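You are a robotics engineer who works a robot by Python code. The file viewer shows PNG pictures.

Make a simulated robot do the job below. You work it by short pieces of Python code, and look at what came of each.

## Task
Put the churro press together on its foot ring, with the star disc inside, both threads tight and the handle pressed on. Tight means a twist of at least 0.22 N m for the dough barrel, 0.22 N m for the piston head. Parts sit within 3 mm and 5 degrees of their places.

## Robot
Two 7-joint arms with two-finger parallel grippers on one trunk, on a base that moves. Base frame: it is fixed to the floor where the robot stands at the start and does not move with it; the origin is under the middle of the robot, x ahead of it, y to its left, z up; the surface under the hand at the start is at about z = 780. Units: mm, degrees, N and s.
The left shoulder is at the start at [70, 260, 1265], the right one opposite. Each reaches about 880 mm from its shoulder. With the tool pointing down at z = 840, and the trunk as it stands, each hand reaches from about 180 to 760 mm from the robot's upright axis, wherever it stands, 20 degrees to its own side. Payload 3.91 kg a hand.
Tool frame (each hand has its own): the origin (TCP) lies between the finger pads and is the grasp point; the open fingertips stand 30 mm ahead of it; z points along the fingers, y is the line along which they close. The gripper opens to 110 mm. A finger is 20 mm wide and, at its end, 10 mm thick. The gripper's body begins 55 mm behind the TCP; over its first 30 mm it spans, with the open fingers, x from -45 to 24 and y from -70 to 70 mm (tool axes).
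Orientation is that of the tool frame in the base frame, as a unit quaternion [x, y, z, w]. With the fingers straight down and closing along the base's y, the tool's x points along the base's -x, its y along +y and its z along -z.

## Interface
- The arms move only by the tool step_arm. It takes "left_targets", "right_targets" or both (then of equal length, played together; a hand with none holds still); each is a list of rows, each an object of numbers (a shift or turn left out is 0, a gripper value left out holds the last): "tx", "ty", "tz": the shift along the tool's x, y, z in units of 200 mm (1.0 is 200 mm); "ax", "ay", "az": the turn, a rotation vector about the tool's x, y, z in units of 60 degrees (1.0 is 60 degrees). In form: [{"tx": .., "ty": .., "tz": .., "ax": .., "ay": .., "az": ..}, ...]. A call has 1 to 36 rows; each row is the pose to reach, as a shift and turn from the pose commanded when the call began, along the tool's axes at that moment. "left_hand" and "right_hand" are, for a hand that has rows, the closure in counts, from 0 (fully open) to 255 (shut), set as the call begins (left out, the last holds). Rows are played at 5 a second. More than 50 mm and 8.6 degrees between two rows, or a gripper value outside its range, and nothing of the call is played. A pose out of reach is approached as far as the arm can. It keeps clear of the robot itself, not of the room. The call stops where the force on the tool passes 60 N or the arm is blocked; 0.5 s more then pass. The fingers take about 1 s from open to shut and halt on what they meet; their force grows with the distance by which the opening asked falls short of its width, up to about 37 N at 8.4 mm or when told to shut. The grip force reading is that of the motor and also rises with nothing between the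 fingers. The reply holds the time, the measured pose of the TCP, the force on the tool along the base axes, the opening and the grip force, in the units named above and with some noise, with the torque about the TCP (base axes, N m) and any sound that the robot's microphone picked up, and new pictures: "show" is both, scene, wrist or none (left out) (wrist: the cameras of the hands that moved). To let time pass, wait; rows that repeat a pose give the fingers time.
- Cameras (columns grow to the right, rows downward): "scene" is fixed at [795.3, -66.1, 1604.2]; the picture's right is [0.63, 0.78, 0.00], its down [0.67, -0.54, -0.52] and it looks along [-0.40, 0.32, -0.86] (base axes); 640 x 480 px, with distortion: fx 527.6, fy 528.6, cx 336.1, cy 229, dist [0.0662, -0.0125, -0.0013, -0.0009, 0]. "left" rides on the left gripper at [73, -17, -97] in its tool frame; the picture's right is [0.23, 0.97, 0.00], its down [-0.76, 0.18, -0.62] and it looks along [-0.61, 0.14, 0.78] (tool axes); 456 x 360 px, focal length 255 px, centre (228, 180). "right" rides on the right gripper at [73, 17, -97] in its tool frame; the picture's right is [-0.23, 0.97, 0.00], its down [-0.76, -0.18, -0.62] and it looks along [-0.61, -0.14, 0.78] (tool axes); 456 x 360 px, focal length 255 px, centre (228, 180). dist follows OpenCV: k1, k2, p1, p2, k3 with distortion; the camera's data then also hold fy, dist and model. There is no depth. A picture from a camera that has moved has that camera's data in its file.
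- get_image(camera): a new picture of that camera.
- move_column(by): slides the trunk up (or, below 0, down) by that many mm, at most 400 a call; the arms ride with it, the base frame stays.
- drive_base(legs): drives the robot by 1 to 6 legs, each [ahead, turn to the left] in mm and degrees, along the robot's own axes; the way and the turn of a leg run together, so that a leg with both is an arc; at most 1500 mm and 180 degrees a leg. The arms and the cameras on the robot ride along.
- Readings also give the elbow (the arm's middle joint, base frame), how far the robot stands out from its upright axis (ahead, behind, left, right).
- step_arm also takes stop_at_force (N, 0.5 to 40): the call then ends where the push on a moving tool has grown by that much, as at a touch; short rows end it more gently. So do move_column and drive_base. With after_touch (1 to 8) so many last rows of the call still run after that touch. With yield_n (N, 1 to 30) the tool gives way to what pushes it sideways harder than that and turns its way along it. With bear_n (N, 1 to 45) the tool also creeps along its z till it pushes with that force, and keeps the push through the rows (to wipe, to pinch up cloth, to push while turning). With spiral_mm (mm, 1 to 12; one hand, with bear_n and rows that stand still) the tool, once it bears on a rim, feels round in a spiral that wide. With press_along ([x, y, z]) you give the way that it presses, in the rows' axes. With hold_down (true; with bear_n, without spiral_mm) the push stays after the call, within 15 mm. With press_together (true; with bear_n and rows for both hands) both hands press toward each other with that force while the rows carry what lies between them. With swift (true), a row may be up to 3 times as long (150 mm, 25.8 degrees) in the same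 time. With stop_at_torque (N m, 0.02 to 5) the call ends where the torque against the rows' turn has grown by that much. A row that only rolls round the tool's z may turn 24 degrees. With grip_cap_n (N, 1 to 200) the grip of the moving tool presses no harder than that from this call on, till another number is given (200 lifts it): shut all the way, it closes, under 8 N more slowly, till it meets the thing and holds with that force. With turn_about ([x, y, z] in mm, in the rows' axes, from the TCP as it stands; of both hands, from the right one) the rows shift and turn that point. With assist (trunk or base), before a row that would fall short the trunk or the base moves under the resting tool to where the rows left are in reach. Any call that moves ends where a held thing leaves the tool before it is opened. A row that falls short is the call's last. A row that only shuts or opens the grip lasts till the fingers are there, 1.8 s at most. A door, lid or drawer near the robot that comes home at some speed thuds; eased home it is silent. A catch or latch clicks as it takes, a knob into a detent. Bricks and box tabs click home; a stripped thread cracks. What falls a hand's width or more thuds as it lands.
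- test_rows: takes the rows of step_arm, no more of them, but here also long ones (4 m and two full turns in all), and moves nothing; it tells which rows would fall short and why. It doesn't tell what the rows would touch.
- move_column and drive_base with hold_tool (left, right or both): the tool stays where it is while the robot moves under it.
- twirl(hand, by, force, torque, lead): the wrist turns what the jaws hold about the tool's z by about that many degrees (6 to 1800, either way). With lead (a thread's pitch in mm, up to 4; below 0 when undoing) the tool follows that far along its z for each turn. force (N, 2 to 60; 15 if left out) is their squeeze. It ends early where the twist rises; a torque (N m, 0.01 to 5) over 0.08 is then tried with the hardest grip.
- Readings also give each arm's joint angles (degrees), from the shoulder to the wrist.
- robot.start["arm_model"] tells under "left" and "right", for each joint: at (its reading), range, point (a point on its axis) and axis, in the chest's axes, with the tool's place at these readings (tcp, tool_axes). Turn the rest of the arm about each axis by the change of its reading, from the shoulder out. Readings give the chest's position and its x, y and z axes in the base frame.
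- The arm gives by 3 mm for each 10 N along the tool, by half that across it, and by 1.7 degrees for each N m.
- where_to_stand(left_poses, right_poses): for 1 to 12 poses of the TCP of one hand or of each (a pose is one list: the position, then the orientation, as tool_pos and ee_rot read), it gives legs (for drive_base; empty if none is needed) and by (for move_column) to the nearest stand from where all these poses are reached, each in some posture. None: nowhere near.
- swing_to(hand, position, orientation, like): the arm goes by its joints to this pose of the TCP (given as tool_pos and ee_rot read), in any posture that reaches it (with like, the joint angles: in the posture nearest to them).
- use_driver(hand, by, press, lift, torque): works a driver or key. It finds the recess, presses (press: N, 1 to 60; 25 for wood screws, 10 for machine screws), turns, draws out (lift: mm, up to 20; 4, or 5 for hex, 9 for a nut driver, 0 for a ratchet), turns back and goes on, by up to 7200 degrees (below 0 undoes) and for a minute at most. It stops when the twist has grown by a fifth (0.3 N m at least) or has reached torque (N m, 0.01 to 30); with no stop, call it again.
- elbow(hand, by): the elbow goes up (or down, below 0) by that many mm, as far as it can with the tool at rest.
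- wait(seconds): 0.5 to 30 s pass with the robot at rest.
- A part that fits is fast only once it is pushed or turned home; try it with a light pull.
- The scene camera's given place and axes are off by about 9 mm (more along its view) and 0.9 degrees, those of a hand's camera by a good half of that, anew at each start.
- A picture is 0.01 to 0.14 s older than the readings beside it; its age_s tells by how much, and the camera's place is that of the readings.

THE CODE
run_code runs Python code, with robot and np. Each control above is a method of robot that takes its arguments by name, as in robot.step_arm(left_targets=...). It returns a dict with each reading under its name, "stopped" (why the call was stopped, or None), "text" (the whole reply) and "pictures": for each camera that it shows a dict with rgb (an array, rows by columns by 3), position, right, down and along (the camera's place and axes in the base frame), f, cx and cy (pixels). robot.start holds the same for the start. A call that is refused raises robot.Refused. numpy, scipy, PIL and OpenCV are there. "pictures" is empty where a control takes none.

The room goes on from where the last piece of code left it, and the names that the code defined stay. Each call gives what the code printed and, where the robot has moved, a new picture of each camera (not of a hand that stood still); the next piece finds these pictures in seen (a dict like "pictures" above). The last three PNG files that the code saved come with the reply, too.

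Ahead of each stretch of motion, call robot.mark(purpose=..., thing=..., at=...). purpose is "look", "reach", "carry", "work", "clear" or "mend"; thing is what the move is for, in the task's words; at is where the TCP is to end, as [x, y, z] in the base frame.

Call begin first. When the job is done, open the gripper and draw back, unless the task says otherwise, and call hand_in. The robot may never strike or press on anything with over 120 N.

Request:
begin()

```text
The code runs in /workdir/runs/start0.
time_s: 0.0
left_tool_pos: [367.5, 465.5, 1071.3]
left_ee_rot: [0.0, 1.0, 0.0, 0.001]
left_ft_force: [0.6, 0.4, -1.0]
left_wrist_torque: [-0.01, 0.03, 0.01]
left_grip_width: 109.9
left_grasp_force: 0.0
left_joint angles: [-25.2, 120.6, 14.9, 127.6, -62.5, 13.6, 141.7]
left_elbow: [181.6, 582.6, 1435.3]
right_tool_pos: [456.6, 2.5, 1135.9]
right_ee_rot: [0.0, 1.0, 0.0, -0.001]
right_ft_force: [0.4, 0.6, 0.8]
right_wrist_torque: [0.0, 0.04, -0.01]
right_grip_width: 109.9
right_grasp_force: 0.2
right_joint angles: [117.4, 0.6, -100.0, 99.3, -75.8, 25.4, -170.6]
right_elbow: [410.3, -235.4, 1433.8]
trunk travel left (down, up): [-775.0, 165.0]
robot x, y, heading: [0.9, 1.7, -0.0]
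stands out: [503.0, 284.0, 666.0, 323.0]
chest position: [-0.1, 0.3, 1265.9]
chest axes: [[1.0, 0.0, -0.0002], [0.0, 1.0, -0.0002], [0.0002, 0.0002, 1.0]]
at 0 s; pictures: scene, right, left
```

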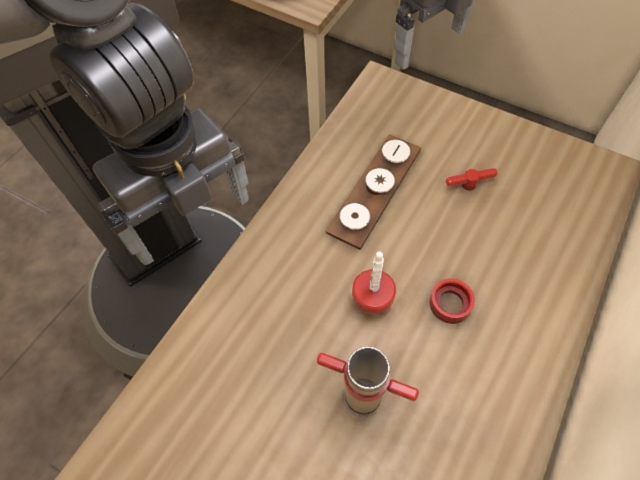

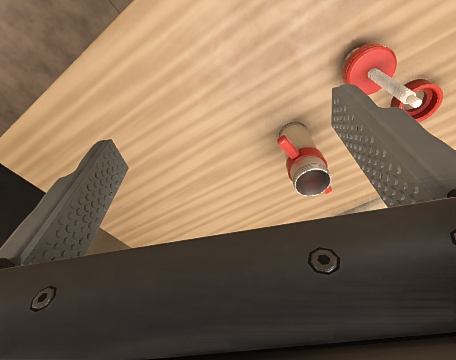

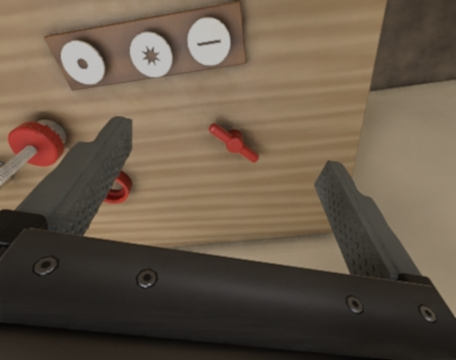

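```python
import cv2, json
from PIL import Image
S=robot.start
print(S.keys())
for k,v in S['pictures'].items():
    print(k,{a:(b if a!='rgb' else b.shape) for a,b in v.items()})
print(S['arm_model'])
def save(img,name,box=None,s=3):
    if box: img=img[box[1]:box[3],box[0]:box[2]]
    im=cv2.resize(img,None,fx=s,fy=s,interpolation=cv2.INTER_CUBIC)
    Image.fromarray(im).save(name)
sc=S['pictures']['scene']['rgb']
save(sc,'a.png',(300,230,500,430),5)
save(sc,'b.png',(310,120,510,260),5)
save(S['pictures']['right']['rgb'],'c.png',(256,20,456,220),5)
```

```text
dict_keys(['stopped', 'text', 'time_s', 'left_tool_pos', 'left_ee_rot', 'left_ft_force', 'left_wrist_torque', 'left_grip_width', 'left_grasp_force', 'left_joint angles', 'left_elbow', 'right_tool_pos', 'right_ee_rot', 'right_ft_force', 'right_wrist_torque', 'right_grip_width', 'right_grasp_force', 'right_joint angles', 'right_elbow', 'trunk travel left (down, up)', 'robot x, y, heading', 'stands out', 'chest position', 'chest axes', 'pictures', 'arm_model'])
scene {'position': array([ 795.3,  -66.1, 1604.2]), 'right': array([0.6287, 0.7776, 0.    ]), 'down': array([ 0.6663, -0.5387, -0.5157]), 'along': array([-0.401 ,  0.3242, -0.8568]), 'f': 527.6, 'cx': 336.1, 'cy': 229.0, 'fy': 528.6, 'dist': array([ 0.0662, -0.0125, -0.0013, -0.0009,  0.    ]), 'model': 'radial', 'age_s': 0.047, 'rgb': (480, 640, 3)}
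right {'position': array([ 384.6,   19.8, 1233.8]), 'right': array([ 2.270e-01,  9.739e-01, -8.000e-04]), 'down': array([ 0.7622, -0.1771,  0.6227]), 'along': array([ 0.6063, -0.142 , -0.7825]), 'f': 255.0, 'cx': 228.0, 'cy': 180.0, 'age_s': 0.049, 'rgb': (360, 456, 3)}
left {'position': array([ 294. ,  449.1, 1168.2]), 'right': array([-2.272e-01,  9.739e-01, -3.000e-04]), 'down': array([0.761 , 0.1777, 0.6238]), 'along': array([ 0.6075,  0.1416, -0.7816]), 'f': 255.0, 'cx': 228.0, 'cy': 180.0, 'age_s': 0.047, 'rgb': (360, 456, 3)}
{'left': {'at': [-25.19, 120.63, 14.87, 127.61, -62.47, 13.63, 141.73], 'range': [[-66.0, 170.0], [-23.0, 147.0], [-147.0, 147.0], [2.0, 144.0], [-84.0, 84.0], [-115.0, 115.0], [-172.0, 172.0]], 'point': [[69.8, 187.5, 0.1], [69.8, 259.9, 0.1], [94.4, 357.5, 52.5], [181.9, 581.4, 168.1], [352.9, 454.1, 71.3], [367.3, 465.5, -4.1], [367.3, 465.5, -59.1]], 'axis': [[0.0, -1.0, -0.0002], [0.9049, 0.0001, -0.4256], [-0.2168, -0.8603, -0.4613], [-0.1217, 0.4927, -0.8617], [-0.7629, -0.6017, -0.2364], [-0.6193, 0.7852, 0.0], [-0.0006, -0.0005, 1.0]], 'slides': [False, False, False, False, False, False, False], 'tcp': [367.4, 465.6, -194.1], 'tool_axes': [[-1.0, 0.0001, -0.0006], [0.0001, 1.0, 0.0005], [0.0006, 0.0005, -1.0]]}, 'right': {'at': [117.37, 0.65, -99.99, 99.27, -75.82, 25.44, -170.61], 'range': [[-66.0, 170.0], [-23.0, 147.0], [-147.0, 147.0], [2.0, 144.0], [-84.0, 84.0], [-115.0, 115.0], [-172.0, 172.0]], 'point': [[69.8, -188.1, 0.0], [69.8, -260.4, 0.0], [170.6, -261.7, 52.2], [408.6, -234.2, 169.4], [423.6, -3.7, 131.5], [456.4, 1.8, 61.5], [456.4, 1.8, 6.5]], 'axis': [[0.0, -1.0, -0.0002], [0.4598, 0.0002, -0.888], [0.888, -0.0114, 0.4598], [-0.4511, 0.1732, 0.8755], [0.8908, 0.1473, 0.4298], [-0.1634, 0.9866, 0.0004], [0.0002, 0.0004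, -1.0]], 'slides': [False, False, False, False, False, False, False], 'tcp': [456.5, 1.9, -128.5], 'tool_axes': [[-1.0, -0.0002, -0.0002], [-0.0002, 1.0, 0.0004], [0.0002, 0.0004, -1.0]]}}
at 0 s; pictures: a.png, b.png, c.png
```

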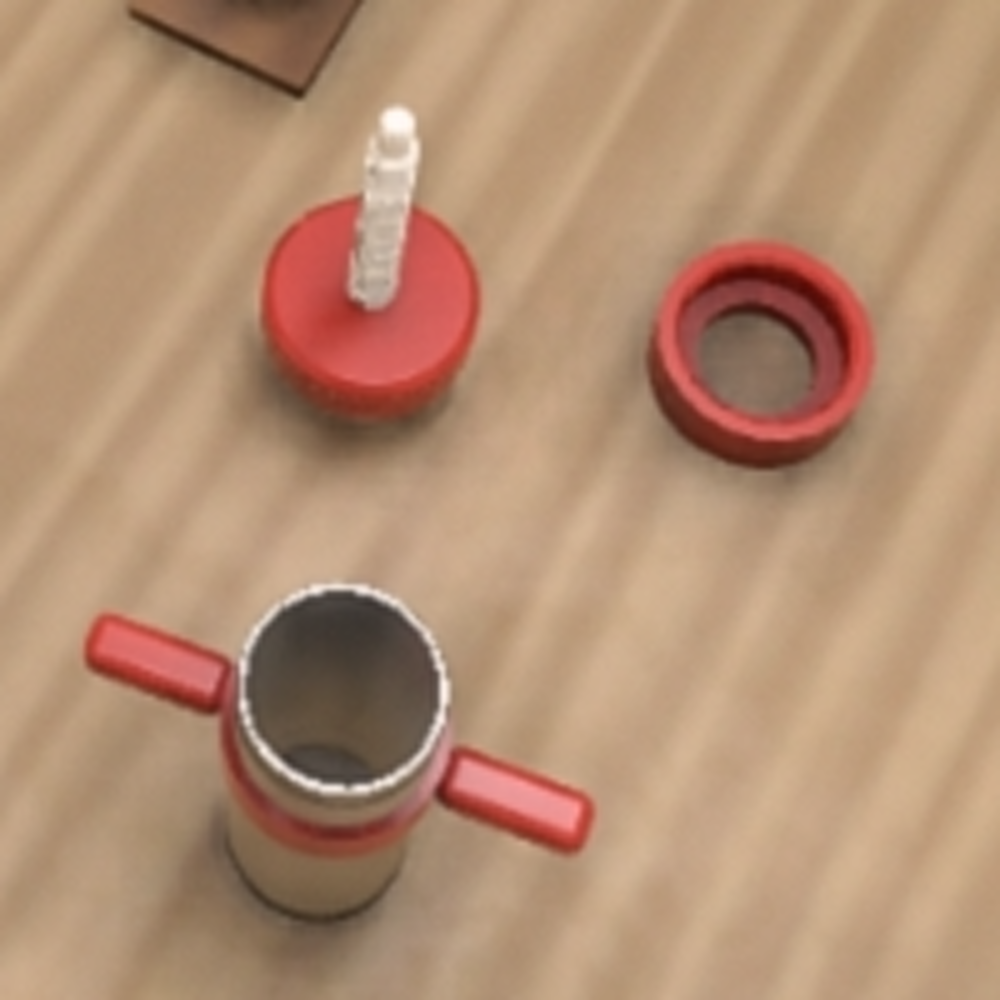

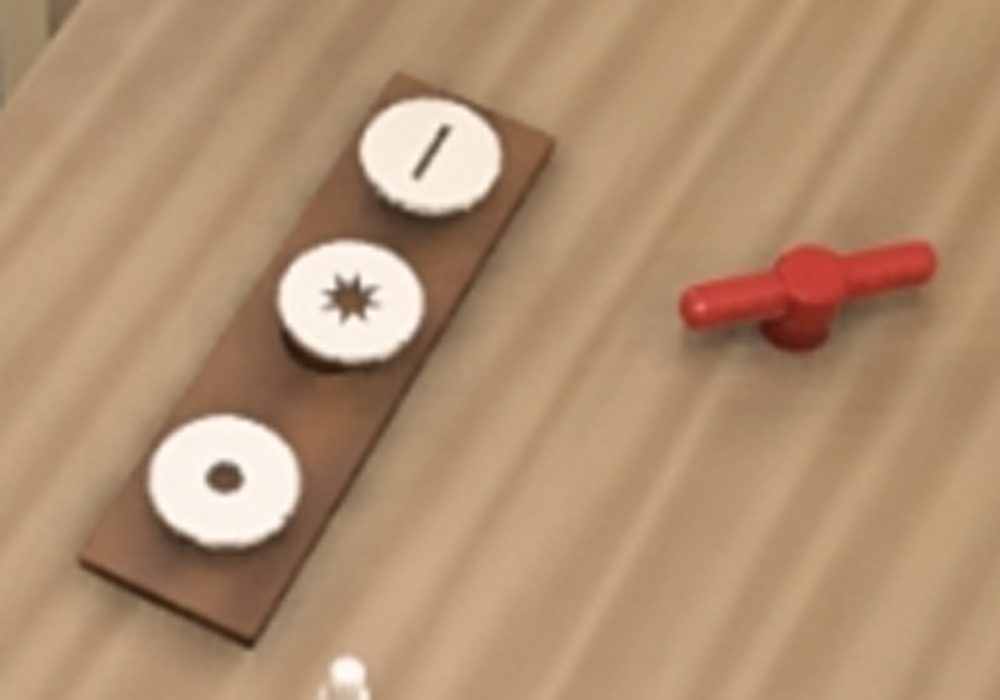

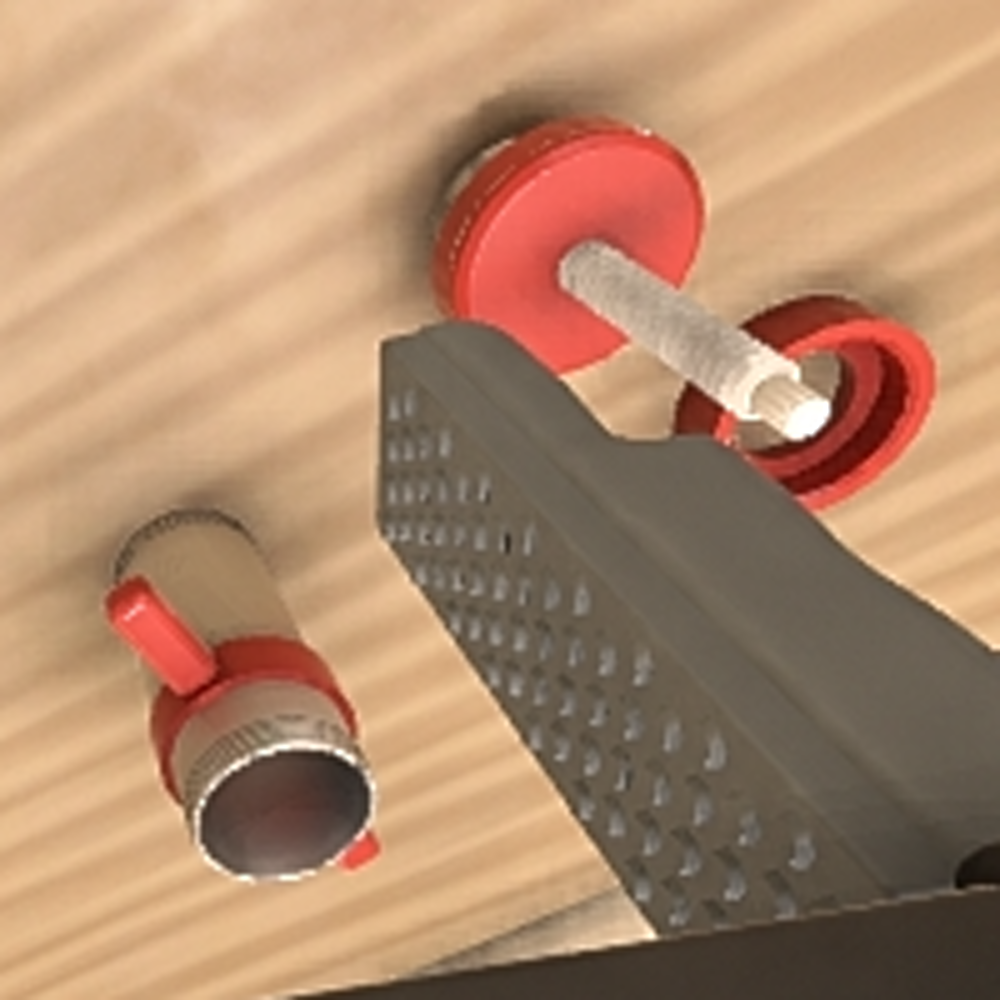

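```python
from scipy.spatial.transform import Rotation as Rot
from scipy.optimize import least_squares
def grab(cam,n=6):
    ims=[]
    for i in range(n):
        r=robot.get_image(camera=cam)
        p=r['pictures'][cam]
        ims.append(p['rgb'].astype(float))
    p=dict(p); p['rgb']=np.clip(np.mean(ims,0),0,255).astype(np.uint8)
    return p
P0={c:grab(c) for c in ['scene','left','right']}
def ray(p,u,v):
    K=np.array([[p['f'],0,p['cx']],[0,p.get('fy',p['f']),p['cy']],[0,0,1.]])
    d=np.array(p.get('dist',np.zeros(5)),float)
    x,y=cv2.undistortPoints(np.array([[[u,v]]],float),K,d)[0,0]
    r=x*np.array(p['right'])+y*np.array(p['down'])+np.array(p['along'])
    return np.array(p['position'],float),r/np.linalg.norm(r)
def onz(p,u,v,z):
    o,r=ray(p,u,v); return o+r*(z-o[2])/r[2]
def proj(p,X):
    X=np.atleast_2d(np.array(X,float))-np.array(p['position'])
    c=np.stack([X@p['right'],X@p['down'],X@p['along']],1)
    K=np.array([[p['f'],0,p['cx']],[0,p.get('fy',p['f']),p['cy']],[0,0,1.]])
    d=np.array(p.get('dist',np.zeros(5)),float)
    return cv2.projectPoints(c,np.zeros(3),np.zeros(3),K,d)[0][:,0]
def tri(obs):
    A=np.zeros((3,3));b=np.zeros(3);rs=[]
    for p,u,v in obs:
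        o,r=ray(p,u,v);M=np.eye(3)-np.outer(r,r);A+=M;b+=M@o;rs.append((o,M))
    X=np.linalg.solve(A,b)
    return X.round(1),[round(np.linalg.norm(M@(X-o)),1) for o,M in rs]
save(P0['left']['rgb'],'a.png',(0,0,280,220),4)
save(P0['scene']['rgb'],'b.png',(300,230,500,430),5)
save(P0['scene']['rgb'],'c.png',None,2)
```

```text
at 0 s; pictures: a.png, b.png, c.png
```

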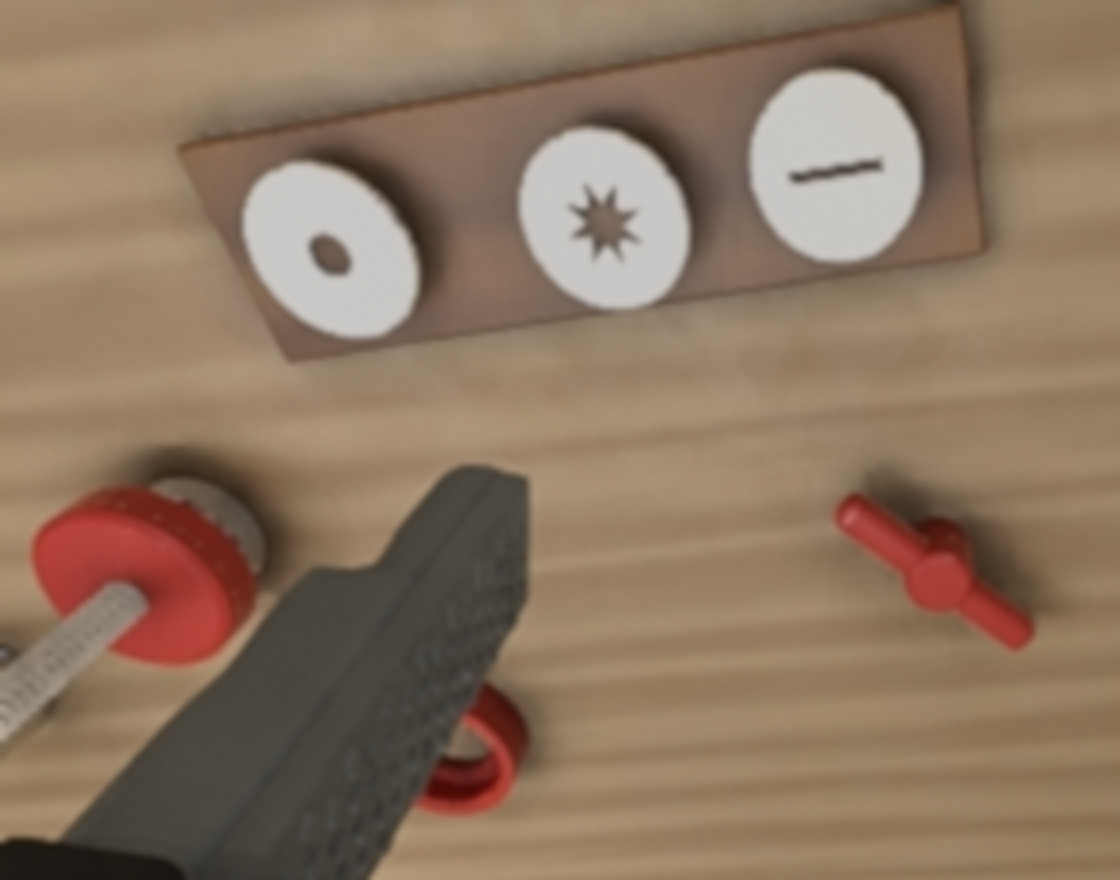

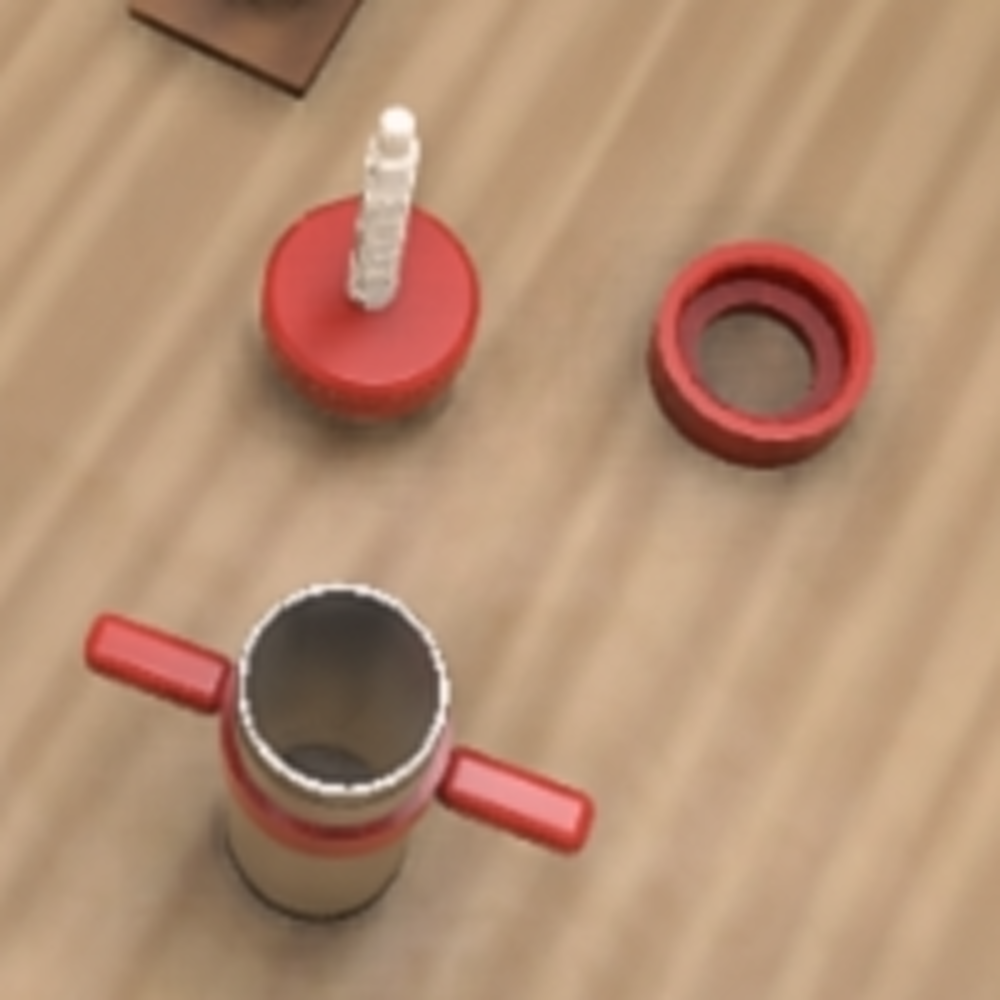

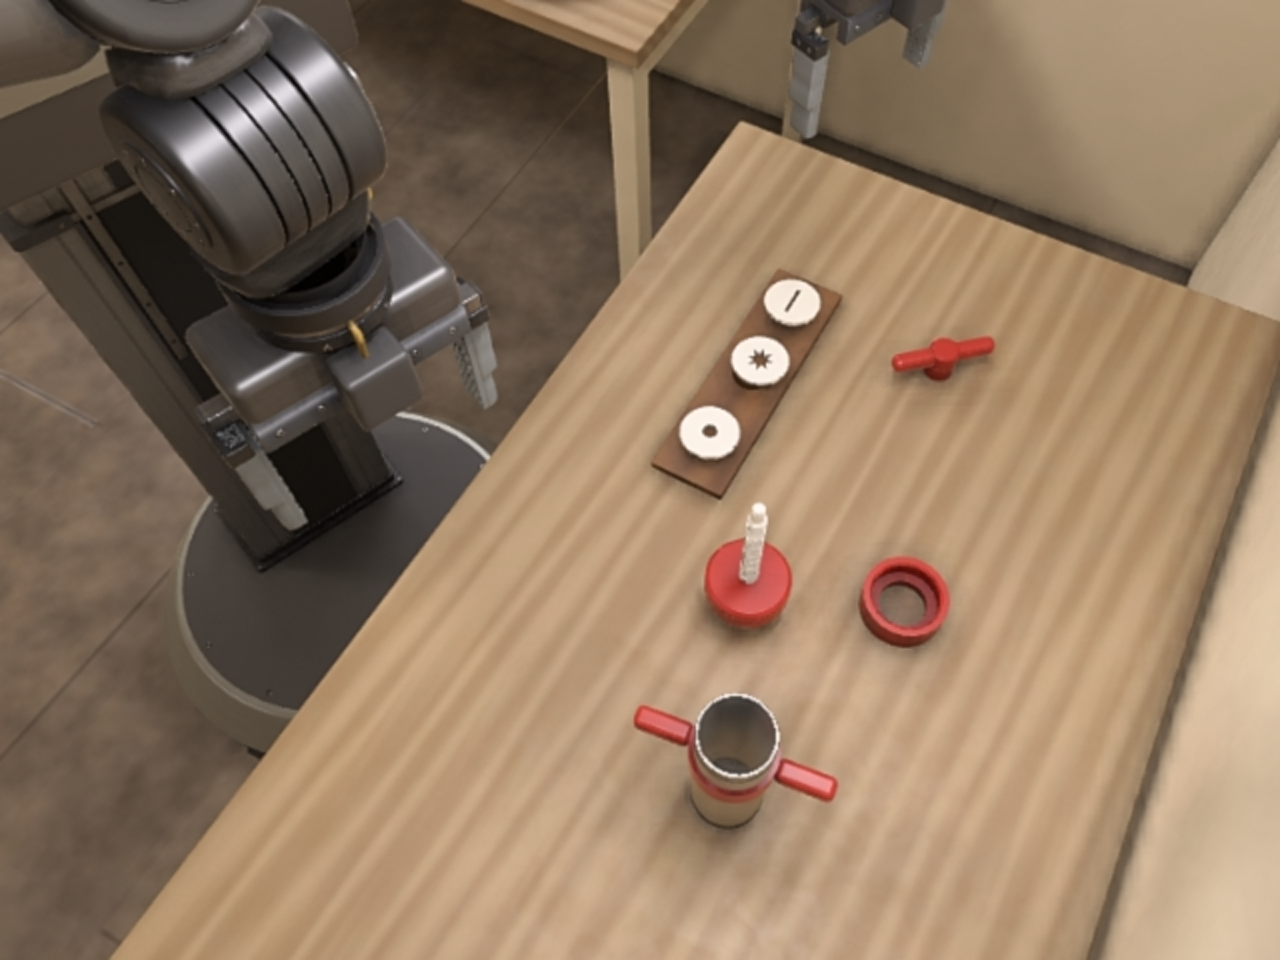

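```python
sc,L0,R0=P0['scene'],P0['left'],P0['right']
print('star',tri([(sc,379.8,179),(L0,150.6,55.1)]))
print('round',tri([(sc,354.6,215),(L0,82.1,63.4)]))
print('slit',tri([(sc,395.8,150),(L0,208.6,42.1)]))
print('handle',tri([(sc,471.6,174),(L0,234.1,145.1)]))
for a,b in [((325.6,231.6),(44.6,37.1)),((359.6,247.6),(72.1,89.9)),((420.2,147.2),(245.9,62.1)),((389,134.2),(239.1,1.1))]:
    print('corner',tri([(sc,*a),(L0,*b)]))
print('headtop',tri([(sc,374,288.2),(L0,31.6,149.1),(R0,372.6,72.6)]))
print('headtop LR',tri([(L0,31.6,149.1),(R0,372.6,72.6)]))
print('rodtip',tri([(sc,379.2,253.8),(R0,416.8,103.2)]))
print('barreltop',tri([(sc,368.4,367),(R0,312.4,182.6)]))
print('ring',tri([(sc,452.4,297.6),(R0,417.6,101.6)]))
save(R0['rgb'],'a.png',(256,20,456,220),5)
save(sc['rgb'],'b.png',(420,265,490,335),14)
save(sc['rgb'],'c.png',(330,130,430,240),9)
```

```text
star (array([392.2, 367.8, 809.9]), [np.float64(2.7), np.float64(2.7)])
round (array([423.3, 280.3, 809.4]), [np.float64(2.4), np.float64(2.4)])
slit (array([360.1, 437.6, 810.2]), [np.float64(3.1), np.float64(3.1)])
handle (array([493.4, 503.6, 817.6]), [np.float64(2.8), np.float64(2.8)])
corner (array([407.9, 226. , 788.2]), [np.float64(2.6), np.float64(2.6)])
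corner (array([472.2, 252.1, 790.1]), [np.float64(2.9), np.float64(2.9)])
corner (array([375.7, 491. , 793.3]), [np.float64(3.6), np.float64(3.6)])
corner (array([311.7, 465.2, 792.3]), [np.float64(2.9), np.float64(2.9)])
headtop (array([554.2, 205.8, 832.9]), [np.float64(4.1), np.float64(7.7), np.float64(10.1)])
headtop LR (array([549.5, 207.2, 838.6]), [np.float64(8.2), np.float64(8.2)])
rodtip (array([552.4, 211.9, 934.7]), [np.float64(2.4), np.float64(2.4)])
barreltop (array([664.4,  93.1, 918.8]), [np.float64(0.9), np.float64(0.9)])
ring (array([637. , 315.5, 778.8]), [np.float64(1.3), np.float64(1.3)])
at 0 s; pictures: a.png, b.png, c.png
```

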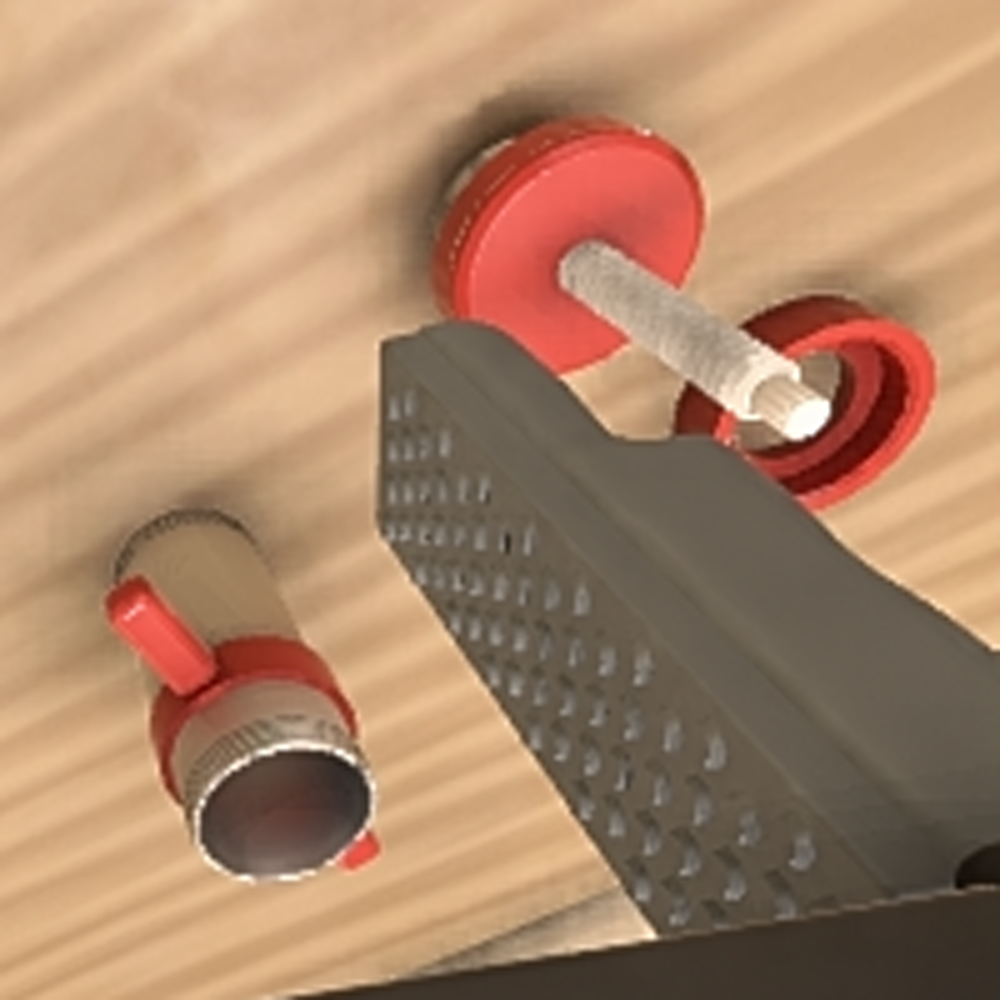

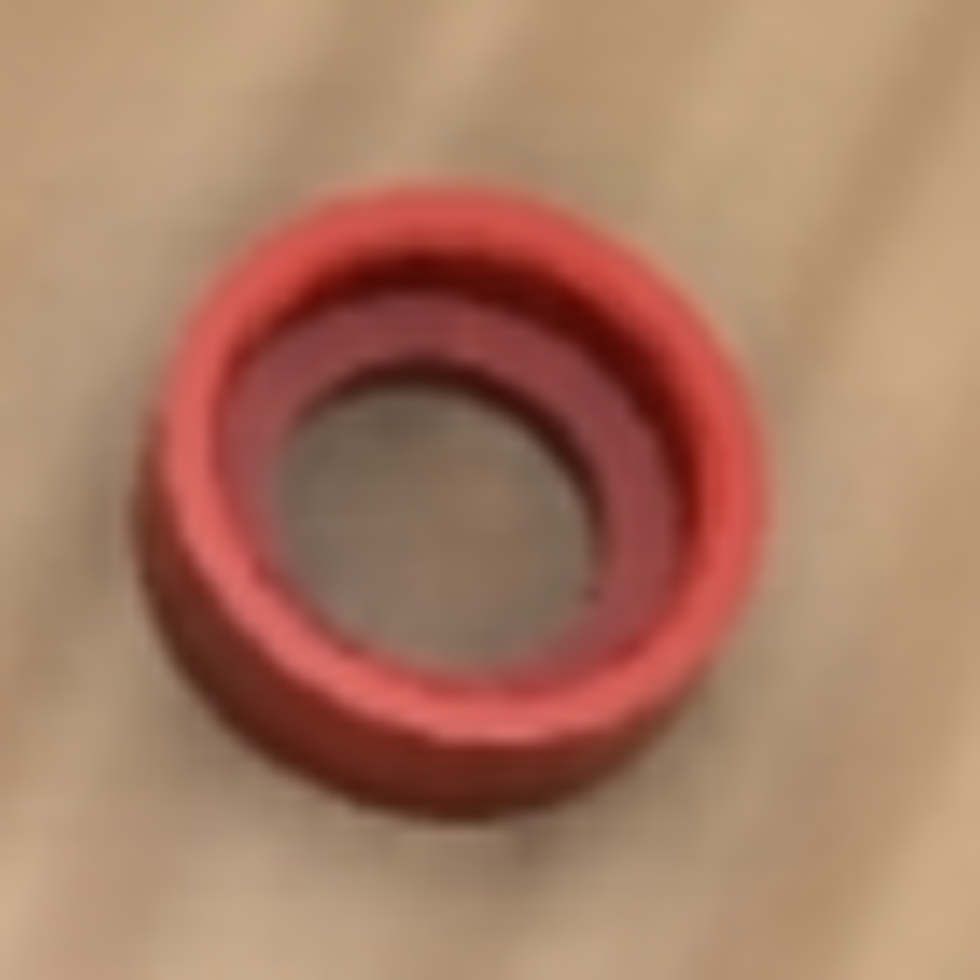

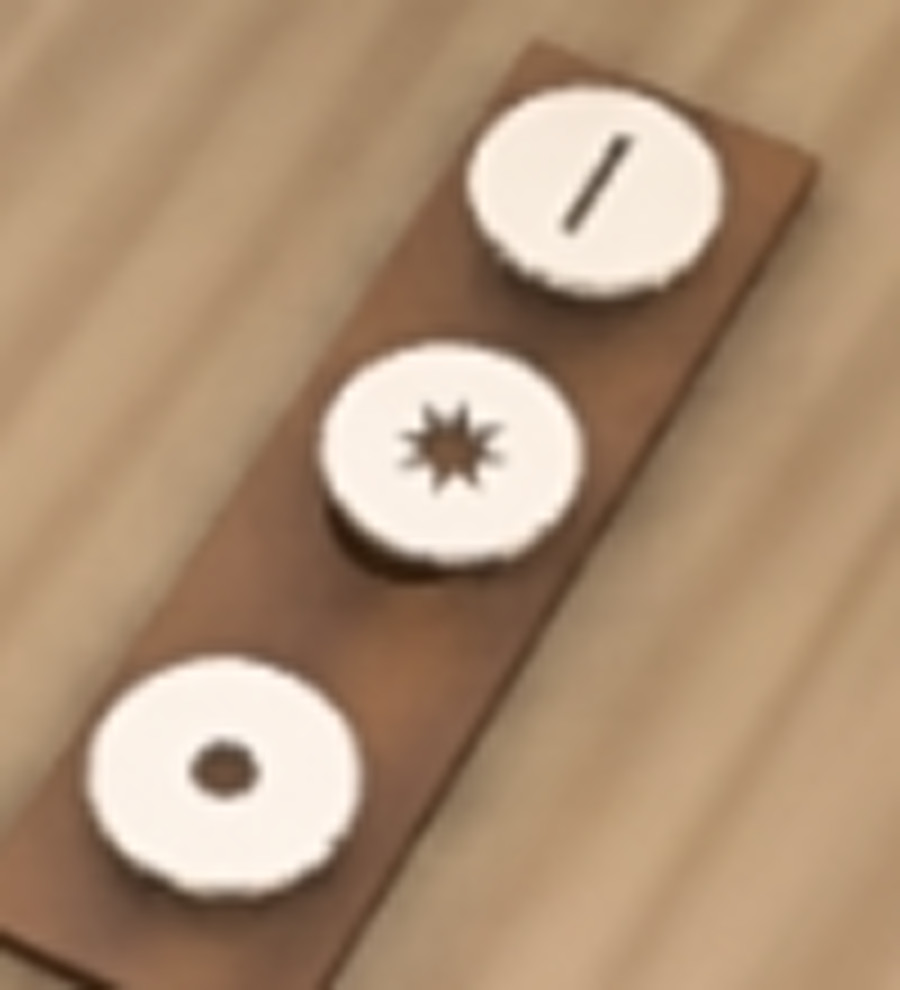

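```python
from scipy.ndimage import map_coordinates, gaussian_filter
def circ(c,r,a=None):
    if a is None: a=np.linspace(0,2*np.pi,73)
    return np.stack([c[0]+r*np.cos(a),c[1]+r*np.sin(a),c[2]+0*a],1)
def overlay(p,curves,name,box,s=6,pts=None):
    img=p['rgb'][box[1]:box[3],box[0]:box[2]]
    im=cv2.resize(img,None,fx=s,fy=s,interpolation=cv2.INTER_CUBIC).copy()
    for X in curves:
        uv=(proj(p,X)-np.array(box[:2])+0.5)*s-0.5
        cv2.polylines(im,[(uv*16).astype(np.int32)],False,(0,255,255),1,cv2.LINE_AA,4)
    if pts is not None:
        for q in pts:
            uv=(np.array(q)-np.array(box[:2])+0.5)*s-0.5
            cv2.circle(im,tuple(int(round(x)) for x in uv),2,(0,0,255),-1)
    Image.fromarray(im).save(name)
def unz(pts,box,s):
    return (np.array(pts,float)+0.5)/s-0.5+np.array(box[:2])
def fitc(p,uv,z):
    X=np.array([onz(p,u,v,z) for u,v in uv])
    A=np.c_[2*X[:,:2],np.ones(len(X))];b=(X[:,:2]**2).sum(1)
    s=np.linalg.lstsq(A,b,rcond=None)[0]
    r=np.sqrt(s[2]+s[0]**2+s[1]**2)
    return np.array([s[0],s[1],z]).round(2),round(r,2),round(np.std(np.linalg.norm(X[:,:2]-s[:2],axis=1)),2)
b=(420,265)
top=unz([(430,183),(600,232),(735,370),(774,500),(725,640),(610,724),(490,743),(330,700),(205,580),(163,450),(205,310),(300,215)],b,14)
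inn=unz([(440,250),(580,290),(680,390),(704,490),(670,600),(590,665),(490,684),(350,655),(250,560),(216,440),(260,325),(340,268)],b,14)
bot=unz([(132,520),(165,640),(250,745),(360,805),(460,822),(580,795),(670,735)],b,14)
hole=unz([(420,358),(540,405),(605,520),(580,625),(285,450),(330,385),(280,520)],b,14)
ledge=unz([(420,290),(560,335),(650,430),(678,530),(300,322),(240,385)],b,14)
print('bot',fitc(sc,bot,780))
for z in (800,804,808): print('top',fitc(sc,top,z),fitc(sc,inn,z))
for z in (785,790,795): print('ledge',fitc(sc,hole,z),fitc(sc,ledge,z))
b=(300,230)
bt=unz([(340,584),(420,618),(450,690),(420,764),(345,794),(268,760),(238,685),(268,613)],b,5)
bb=unz([(228,835),(250,885),(290,912),(325,918),(370,902),(402,860)],b,5)
print('barrel bot',fitc(sc,bb,780))
for z in (910,915,920,925): print('barrel top',fitc(sc,bt,z))
for z in (885,895):
    print('wings',onz(sc,*unz([(92,638)],b,5)[0],z),onz(sc,*unz([(586,825)],b,5)[0],z))
ht=unz([(263,295),(290,222),(345,197),(440,215),(481,295),(450,362),(375,388),(295,362)],b,5)
for z in (825,830,835): print('head',fitc(sc,ht,z))
for z in (915,925,935): print('tip',onz(sc,379.2,253.8,z))
for uv in [(370.5,61),(58,479),(639,160),(545,479),(240,238)]: print('table',onz(sc,*uv,780))
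```

```text
bot (array([642.42, 303.29, 780.  ]), np.float64(35.15), np.float64(0.16))
top (array([641.62, 305.12, 800.  ]), np.float64(35.29), np.float64(0.34)) (array([641.59, 304.08, 800.  ]), np.float64(28.04), np.float64(0.37))
top (array([642.39, 303.28, 804.  ]), np.float64(35.12), np.float64(0.34)) (array([642.36, 302.24, 804.  ]), np.float64(27.9), np.float64(0.37))
top (array([643.15, 301.43, 808.  ]), np.float64(34.94), np.float64(0.34)) (array([643.12, 300.4 , 808.  ]), np.float64(27.76), np.float64(0.37))
ledge (array([641.81, 304.87, 785.  ]), np.float64(19.72), np.float64(0.43)) (array([640.88, 306.14, 785.  ]), np.float64(27.38), np.float64(0.16))
ledge (array([642.75, 302.61, 790.  ]), np.float64(19.6), np.float64(0.43)) (array([641.82, 303.87, 790.  ]), np.float64(27.21), np.float64(0.16))
ledge (array([643.69, 300.34, 795.  ]), np.float64(19.48), np.float64(0.42)) (array([642.76, 301.59, 795.  ]), np.float64(27.04), np.float64(0.16))
barrel bot (array([664.18,  92.98, 780.  ]), np.float64(27.58), np.float64(0.08))
barrel top (array([662.57,  96.13, 910.  ]), np.float64(27.9), np.float64(0.11))
barrel top (array([663.53,  94.96, 915.  ]), np.float64(27.7), np.float64(0.1))
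barrel top (array([664.49,  93.79, 920.  ]), np.float64(27.5), np.float64(0.1))
barrel top (array([665.44,  92.62, 925.  ]), np.float64(27.3), np.float64(0.1))
wings [603.79127178  56.56169962 885.        ] [726.05597651 128.09607337 885.        ]
wings [606.4540739   54.85616987 895.        ] [727.01876883 125.3959055  895.        ]
head (array([554.49, 207.05, 825.  ]), np.float64(34.97), np.float64(0.59))
head (array([556.03, 205.29, 830.  ]), np.float64(34.75), np.float64(0.59))
head (array([557.58, 203.54, 835.  ]), np.float64(34.53), np.float64(0.58))
tip [546.22053326 217.43385695 915.        ]
tip [549.83457079 213.31990081 925.        ]
tip [553.44860833 209.20594468 935.        ]
table [118.10294631 580.3556617  780.        ]
table [ 481.85858696 -308.73753753  780.        ]
table [657.8305473  799.55934753 780.        ]
table [909.7242572  216.82976078 780.        ]
table [315.52014768  99.35648894 780.        ]
at 0 s; pictures: none, as the robot has not moved
```

```python
AM=S['arm_model']
def fk(h,q,full=False):
    m=AM[h];Rm=np.eye(3);t=np.zeros(3);pts=[]
    for i in range(7):
        a=np.array(m['axis'][i]);a=a/np.linalg.norm(a);p=np.array(m['point'][i])
        pts.append(Rm@p+t)
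        Ri=Rot.from_rotvec(a*np.radians(q[i]-m['at'][i])).as_matrix()
        t=Rm@(p-Ri@p)+t;Rm=Rm@Ri
    P=Rm@np.array(m['tcp'])+t;Rt=Rm@np.array(m['tool_axes']).T
    return (P,Rt,np.array(pts)) if full else (P,Rt)
def Rz(a): return Rot.from_euler('z',a,degrees=True).as_matrix()
def down(yaw):
    # tool pointing down, tool x at azimuth yaw (180 = start)
    x=np.array([np.cos(np.radians(yaw)),np.sin(np.radians(yaw)),0]);z=np.array([0,0,-1.])
    return np.stack([x,np.cross(z,x),z],1)
def side(az,th):
    # fingers point along azimuth az, th below horizontal, camera on top
    d=np.array([np.cos(np.radians(az)),np.sin(np.radians(az)),0]);u=np.array([0,0,1.])
    c,s=np.cos(np.radians(th)),np.sin(np.radians(th))
    z=d*c-u*s;x=d*s+u*c
    return np.stack([x,np.cross(z,x),z],1)
def ik(h,P,Rt,base,q0,cz=1265.9,w=0.02):
    Rb=Rz(base[2]);Pl=Rb.T@(np.array(P)-np.array([base[0],base[1],cz]));Rl=Rb.T@Rt
    rg=np.array(AM[h]['range'])
    q0=np.clip(q0,rg[:,0]+.01,rg[:,1]-.01)
    def f(q):
        p,r=fk(h,q)
        return np.r_[p-Pl,Rot.from_matrix(r@Rl.T).as_rotvec()*300,w*(q-q0)]
    s=least_squares(f,q0,bounds=(rg[:,0],rg[:,1]))
    pts=fk(h,s.x,True)[2]@Rb.T+np.array([base[0],base[1],cz])
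    return s.x.round(0),round(np.linalg.norm(s.fun[:6]),1),pts[3].round(0),pts[5].round(0)
qL=np.array(AM['left']['at']);qR=np.array(AM['right']['at'])
ring=np.array([642,303,804.])
for base in [(172,46,30),(150,30,22),(200,40,22)]:
    print('base',base)
    for yaw in (180,150,110): print(' disc',yaw,ik('left',[392,368,838],down(yaw),base,qL+[0,0,0,0,0,0,yaw-180-base[2]]))
    for yaw in (110,60,0): print(' drop',yaw,ik('left',[642,303,835],down(yaw),base,qL+[0,0,0,0,0,0,yaw-180-base[2]]))
    for az in (-35,-23,-10):
        d=np.array([np.cos(np.radians(az)),np.sin(np.radians(az)),0])
        print(' side',az,ik('left',ring-21*d+[0,0,4],side(az,20),base,qL*[1,1,1,1,1,1,0]))
    for P in ([664,93,930],[642,303,945],[556,205,920],[642,303,1040],[642,303,1090]):
        print(' right',P,ik('right',P,down(180),base,qR+[0,0,0,0,0,0,30]))
print(onz(sc,130,285,250),onz(sc,200,241,250),onz(sc,130,285,150),onz(sc,200,241,150))
print(tri([(sc,319.5,356.5),(R0,281,139)]))
```

```text
base (172, 46, 30)
 disc 180 (array([-66., 147.,  27., 136., -29., -14., 141.]), np.float64(138.3), array([ 272.,  628., 1373.]), array([ 338.,  474., 1119.]))
 disc 150 (array([-66., 147.,  27., 136., -29., -14., 111.]), np.float64(138.3), array([ 272.,  628., 1373.]), array([ 338.,  474., 1119.]))
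 disc 110 (array([-66., 147.,  27., 136., -29., -14.,  71.]), np.float64(138.3), array([ 272.,  628., 1373.]), array([ 338.,  474., 1119.]))
 drop 110 (array([-66., 147.,  44., 121., -31.,  -1.,  70.]), np.float64(277.6), array([ 277.,  624., 1379.]), array([ 441.,  484., 1166.]))
 drop 60 (array([-66., 147.,  44., 121., -31.,  -1.,  20.]), np.float64(277.6), array([ 277.,  624., 1379.]), array([ 441.,  484., 1166.]))
 drop 0 (array([-66., 147.,  44., 121., -31.,  -1., -40.]), np.float64(277.7), array([ 277.,  624., 1379.]), array([ 441.,  484., 1166.]))
 side -35 (array([-66., 147.,  21., 123.,  22.,  -9., -92.]), np.float64(261.7), array([ 270.,  630., 1371.]), array([ 408.,  501., 1129.]))
 side -23 (array([-66., 147.,  22., 125.,  21., -18., -86.]), np.float64(266.3), array([ 271.,  630., 1371.]), array([ 401.,  489., 1132.]))
 side -10 (array([-66., 147.,  24., 128.,  18., -28., -78.]), np.float64(275.7), array([ 271.,  629., 1372.]), array([ 395.,  475., 1136.]))
 right [664, 93, 930] (array([  97.,   28., -117.,  116.,  -66.,   -5., -155.]), np.float64(0.0), array([ 739., -106., 1294.]), array([ 664.,   93., 1120.]))
 right [642, 303, 945] (array([  98.,   -3., -117.,   80.,  -64.,   13., -156.]), np.float64(0.0), array([ 663.,   85., 1304.]), array([ 642.,  303., 1135.]))
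 right [556, 205, 920] (array([  94.,    5., -114.,  112.,  -67.,   -4., -135.]), np.float64(0.0), array([ 694.,   41., 1281.]), array([ 556.,  205., 1110.]))
 right [642, 303, 1040] (array([ 108.,   -2., -112.,   83.,  -69.,   20., -155.]), np.float64(0.0), array([ 658.,   71., 1369.]), array([ 642.,  303., 1230.]))
 right [642, 303, 1090] (array([ 113.,   -1., -110.,   83.,  -72.,   25., -156.]), np.float64(0.0), array([ 649.,   64., 1402.]), array([ 642.,  303., 1280.]))
base (150, 30, 22)
 disc 180 (array([-66., 147.,  21., 134., -26., -15., 145.]), np.float64(107.4), array([ 329.,  594., 1371.]), array([ 364.,  449., 1106.]))
 disc 150 (array([-66., 147.,  21., 134., -26., -15., 115.]), np.float64(107.4), array([ 329.,  594., 1371.]), array([ 364.,  449., 1106.]))
 disc 110 (array([-66., 147.,  21., 134., -26., -15.,  75.]), np.float64(107.3), array([ 329.,  594., 1371.]), array([ 364.,  449., 1106.]))
 drop 110 (array([-66., 147.,  39., 117., -31.,   0.,  74.]), np.float64(230.2), array([ 333.,  589., 1378.]), array([ 485.,  454., 1153.]))
 drop 60 (array([-66., 147.,  39., 117., -31.,   0.,  24.]), np.float64(230.2), array([ 333.,  589., 1378.]), array([ 485.,  454., 1153.]))
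 drop 0 (array([-66., 147.,  39., 117., -31.,   0., -36.]), np.float64(230.2), array([ 333.,  589., 1378.]), array([ 485.,  454., 1153.]))
 side -35 (array([-66., 147.,  14., 120.,  27., -11., -89.]), np.float64(231.3), array([ 326.,  597., 1369.]), array([ 442.,  477., 1114.]))
 side -23 (array([-66., 147.,  16., 123.,  25., -21., -82.]), np.float64(236.0), array([ 327.,  596., 1370.]), array([ 434.,  463., 1117.]))
 side -10 (array([-66., 147.,  18., 126.,  21., -32., -74.]), np.float64(244.8), array([ 328.,  595., 1370.]), array([ 428.,  447., 1121.]))
 right [664, 93, 930] (array([  98.,   16., -118.,  101.,  -63.,    2., -164.]), np.float64(0.0), array([ 684., -117., 1301.]), array([ 664.,   93., 1120.]))
 right [642, 303, 945] (array([  98.,  -19., -126.,   59.,  -59.,   26., -166.]), np.float64(0.0), array([ 580.,   82., 1298.]), array([ 642.,  303., 1135.]))
 right [556, 205, 920] (array([  95.,   -4., -115.,   97.,  -65.,    2., -147.]), np.float64(0.0), array([ 638.,    9., 1286.]), array([ 556.,  205., 1110.]))
 right [642, 303, 1040] (array([ 109.,  -17., -121.,   62.,  -64.,   33., -166.]), np.float64(0.0), array([ 575.,   70., 1364.]), array([ 642.,  303., 1230.]))
 right [642, 303, 1090] (array([ 114.,  -18., -121.,   62.,  -66.,   38., -166.]), np.float64(0.0), array([ 564.,   67., 1397.]), array([ 642.,  303., 1280.]))
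base (200, 40, 22)
 disc 180 (array([-66., 147.,  17., 140., -23., -21., 144.]), np.float64(106.8), array([ 377.,  606., 1370.]), array([ 378.,  452., 1105.]))
 disc 150 (array([-66., 147.,  17., 140., -23., -21., 114.]), np.float64(106.8), array([ 377.,  606., 1370.]), array([ 378.,  452., 1105.]))
 disc 110 (array([-66., 147.,  17., 140., -23., -21.,  74.]), np.float64(106.8), array([ 377.,  606., 1370.]), array([ 378.,  452., 1105.]))
 drop 110 (array([-66., 147.,  38., 121., -31.,  -2.,  76.]), np.float64(211.6), array([ 383.,  599., 1377.]), array([ 514.,  453., 1147.]))
 drop 60 (array([-66., 147.,  38., 121., -31.,  -2.,  26.]), np.float64(211.6), array([ 383.,  599., 1377.]), array([ 514.,  453., 1147.]))
 drop 0 (array([-66., 147.,  38., 121., -31.,  -2., -34.]), np.float64(211.6), array([ 383.,  599., 1377.]), array([ 514.,  453., 1147.]))
 side -35 (array([-66., 147.,  11., 124.,  30., -13., -93.]), np.float64(223.1), array([ 375.,  608., 1369.]), array([ 467.,  481., 1109.]))
 side -23 (array([-66., 147.,  13., 127.,  28., -23., -86.]), np.float64(230.0), array([ 376.,  607., 1369.]), array([ 460.,  466., 1113.]))
 side -10 (array([-66., 147.,  16., 130.,  24., -35., -77.]), np.float64(240.6), array([ 377.,  606., 1370.]), array([ 455.,  449., 1119.]))
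 right [664, 93, 930] (array([  97.,   16., -116.,  112.,  -65.,   -3., -154.]), np.float64(0.0), array([ 735., -107., 1295.]), array([ 664.,   93., 1120.]))
 right [642, 303, 945] (array([  98.,  -16., -119.,   71.,  -63.,   17., -158.]), np.float64(0.0), array([ 640.,   81., 1302.]), array([ 642.,  303., 1135.]))
 right [556, 205, 920] (array([  94.,   -7., -113.,  105.,  -66.,   -2., -138.]), np.float64(0.0), array([ 681.,   31., 1282.]), array([ 556.,  205., 1110.]))
 right [642, 303, 1040] (array([ 108.,  -15., -113.,   75.,  -68.,   24., -157.]), np.float64(0.0), array([ 635.,   68., 1368.]), array([ 642.,  303., 1230.]))
 right [642, 303, 1090] (array([ 114.,  -14., -111.,   75.,  -70.,   29., -158.]), np.float64(0.0), array([ 626.,   62., 1402.]), array([ 642.,  303., 1280.]))
[ -57.87298741 -114.86624248  250.        ] [-58.02111214 109.1364627  250.        ] [-120.87498028 -118.46735329  150.        ] [-121.03404318  122.07668296  150.        ]
(array([601.3,  58.3, 874.1]), [np.float64(2.3), np.float64(2.3)])
at 0 s; pictures: none, as the robot has not moved
```

```python
rng=np.random.default_rng(0)
def iks(h,P,Rt,base,cz=1265.9,n=25):
    rg=np.array(AM[h]['range']);out=[]
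    for i in range(n):
        s=ik(h,P,Rt,base,rng.uniform(rg[:,0],rg[:,1]),cz,w=0.002)
        if s[1]<1: out.append(s)
    out.sort(key=lambda s:s[0][0])
    return out
base=(172,46,30)
az=-15;d=np.array([np.cos(np.radians(az)),np.sin(np.radians(az)),0])
for nm,P,Rt in [('disc',[392,368,838],down(150)),('drop',[642,303,835],down(60)),('side',ring-21*d+[0,0,4],side(az,20))]:
    print(nm)
    for s in iks('left',P,Rt,base): print('  ',s[0],s[2])
def quat(Rm): return Rot.from_matrix(Rm).as_quat().round(5).tolist()
def rowof(P0_,R0_,P,Rt):
    t=R0_.T@(np.array(P,float)-P0_)/200;a=np.degrees(Rot.from_matrix(R0_.T@Rt).as_rotvec())/60
    return dict(tx=t[0],ty=t[1],tz=t[2],ax=a[0],ay=a[1],az=a[2])
PL=np.array(S['left_tool_pos']);RL=Rot.from_quat(S['left_ee_rot']).as_matrix()
print(robot.test_rows(left_targets=[rowof(PL,RL,[392,368,838],down(180))])['text'])
print(robot.test_rows(left_targets=[rowof(PL,RL,[392,368,838],down(150)),rowof(PL,RL,[392,368,900],down(150)),rowof(PL,RL,[642,303,840],down(60))])['text'])
print(robot.where_to_stand(left_poses=[[392,368,838]+quat(down(150)),[642,303,835]+quat(down(60)),list(ring-21*d+[0,0,4])+quat(side(az,20)),[493,503,830]+quat(down(120)),[642,303,1090]+quat(down(90))],right_poses=[[664,93,930]+quat(down(180)),[642,303,930]+quat(down(180)),[556,205,920]+quat(down(180)),[642,303,1090]+quat(down(180))]))
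```

```text
disc
   [  69.   26. -100.  123.  -84.  -26.  127.] [ 319.  588. 1133.]
   [  69.   26. -100.  123.  -84.  -26.  127.] [ 319.  588. 1133.]
   [  77.   23. -112.  123.  -73.  -25.  128.] [ 341.  586. 1174.]
   [  97.    7. -147.  124.  -36.  -21.  133.] [ 416.  520. 1285.]
drop
   [  30.  -19.  -13.   70.  -34. -107.  -96.] [345. 293. 974.]
   [  32.  -14.  -37.   71.   32. -107. -142.] [344. 315. 973.]
   [ 68.  -7. -82.  52. -84. -23.  -4.] [ 440.  415. 1131.]
   [ 69.  -7. -86.  53. -82. -20.  -2.] [ 442.  417. 1137.]
   [  76.   -7. -102.   58.  -74.   -7.    5.] [ 451.  420. 1169.]
   [  78.   -7. -106.   59.  -71.   -3.    8.] [ 454.  419. 1179.]
   [  85.  -10. -124.   64.  -58.   10.   19.] [ 465.  409. 1219.]
   [  86.  -10. -125.   65.  -57.   10.   20.] [ 466.  407. 1222.]
   [  94.  -17. -147.   70.  -34.   21.   36.] [ 476.  373. 1266.]
   [  94.  -17. -147.   70.  -34.   21.   36.] [ 476.  373. 1266.]
side
   [  1. -10.  -2.  89. -40. -27. 172.] [166. 266. 894.]
   [  1. -10.  -2.  89. -40. -27. 172.] [166. 266. 894.]
   [  1. -10.  -2.  89. -40. -27. 172.] [166. 266. 894.]
   [  2. -23.  18.  87. -52. -35. 159.] [207. 206. 915.]
   [  2. -23.  18.  87. -52. -35. 159.] [207. 206. 915.]
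   [  2. -23.  18.  87. -52. -35. 159.] [207. 206. 915.]
   [  19.   20.  -58.   92.    1.  -17. -151.] [164. 466. 927.]
   [  30.   25.  -79.   91.   14.  -18. -140.] [197. 511. 961.]
   [  38.   25.  -92.   91.   22.  -20. -133.] [223. 530. 984.]
   [  41.   25.  -99.   91.   26.  -21. -130.] [237. 537. 996.]
   [  41.   25.  -99.   91.   26.  -21. -130.] [237. 537. 996.]
   [  53.   22. -120.   89.   38.  -26. -118.] [ 289.  545. 1038.]
   [  53.   22. -120.   89.   38.  -26. -118.] [ 289.  545. 1038.]
   [  54.   21. -121.   89.   38.  -26. -118.] [ 291.  545. 1039.]
left hand would fall short: row 1 (row 1: joint 1, 2 at its end (1 is at the shoulder); short by 44.0 mm and 0.0 degrees; another posture of the arm reaches the last pose; with assist the robot looks for a place from which the rows are in reach)
left hand would fall short: row 1, 2, 3 (row 1: joint 1, 2 at its end (1 is at the shoulder); short by 44.0 mm and 5.0 degrees; another posture of the arm reaches the last pose; with assist the robot looks for a place from which the rows are in reach)
{'stopped': None, 'text': 'legs: [[0.0, 18.4], [237.2, 0.0], [0.0, -3.4]]\nby: 0.0', 'legs': [[0.0, 18.4], [237.2, 0.0], [0.0, -3.4]], 'by': 0.0, 'pictures': {}}
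at 0 s; pictures: scene
```

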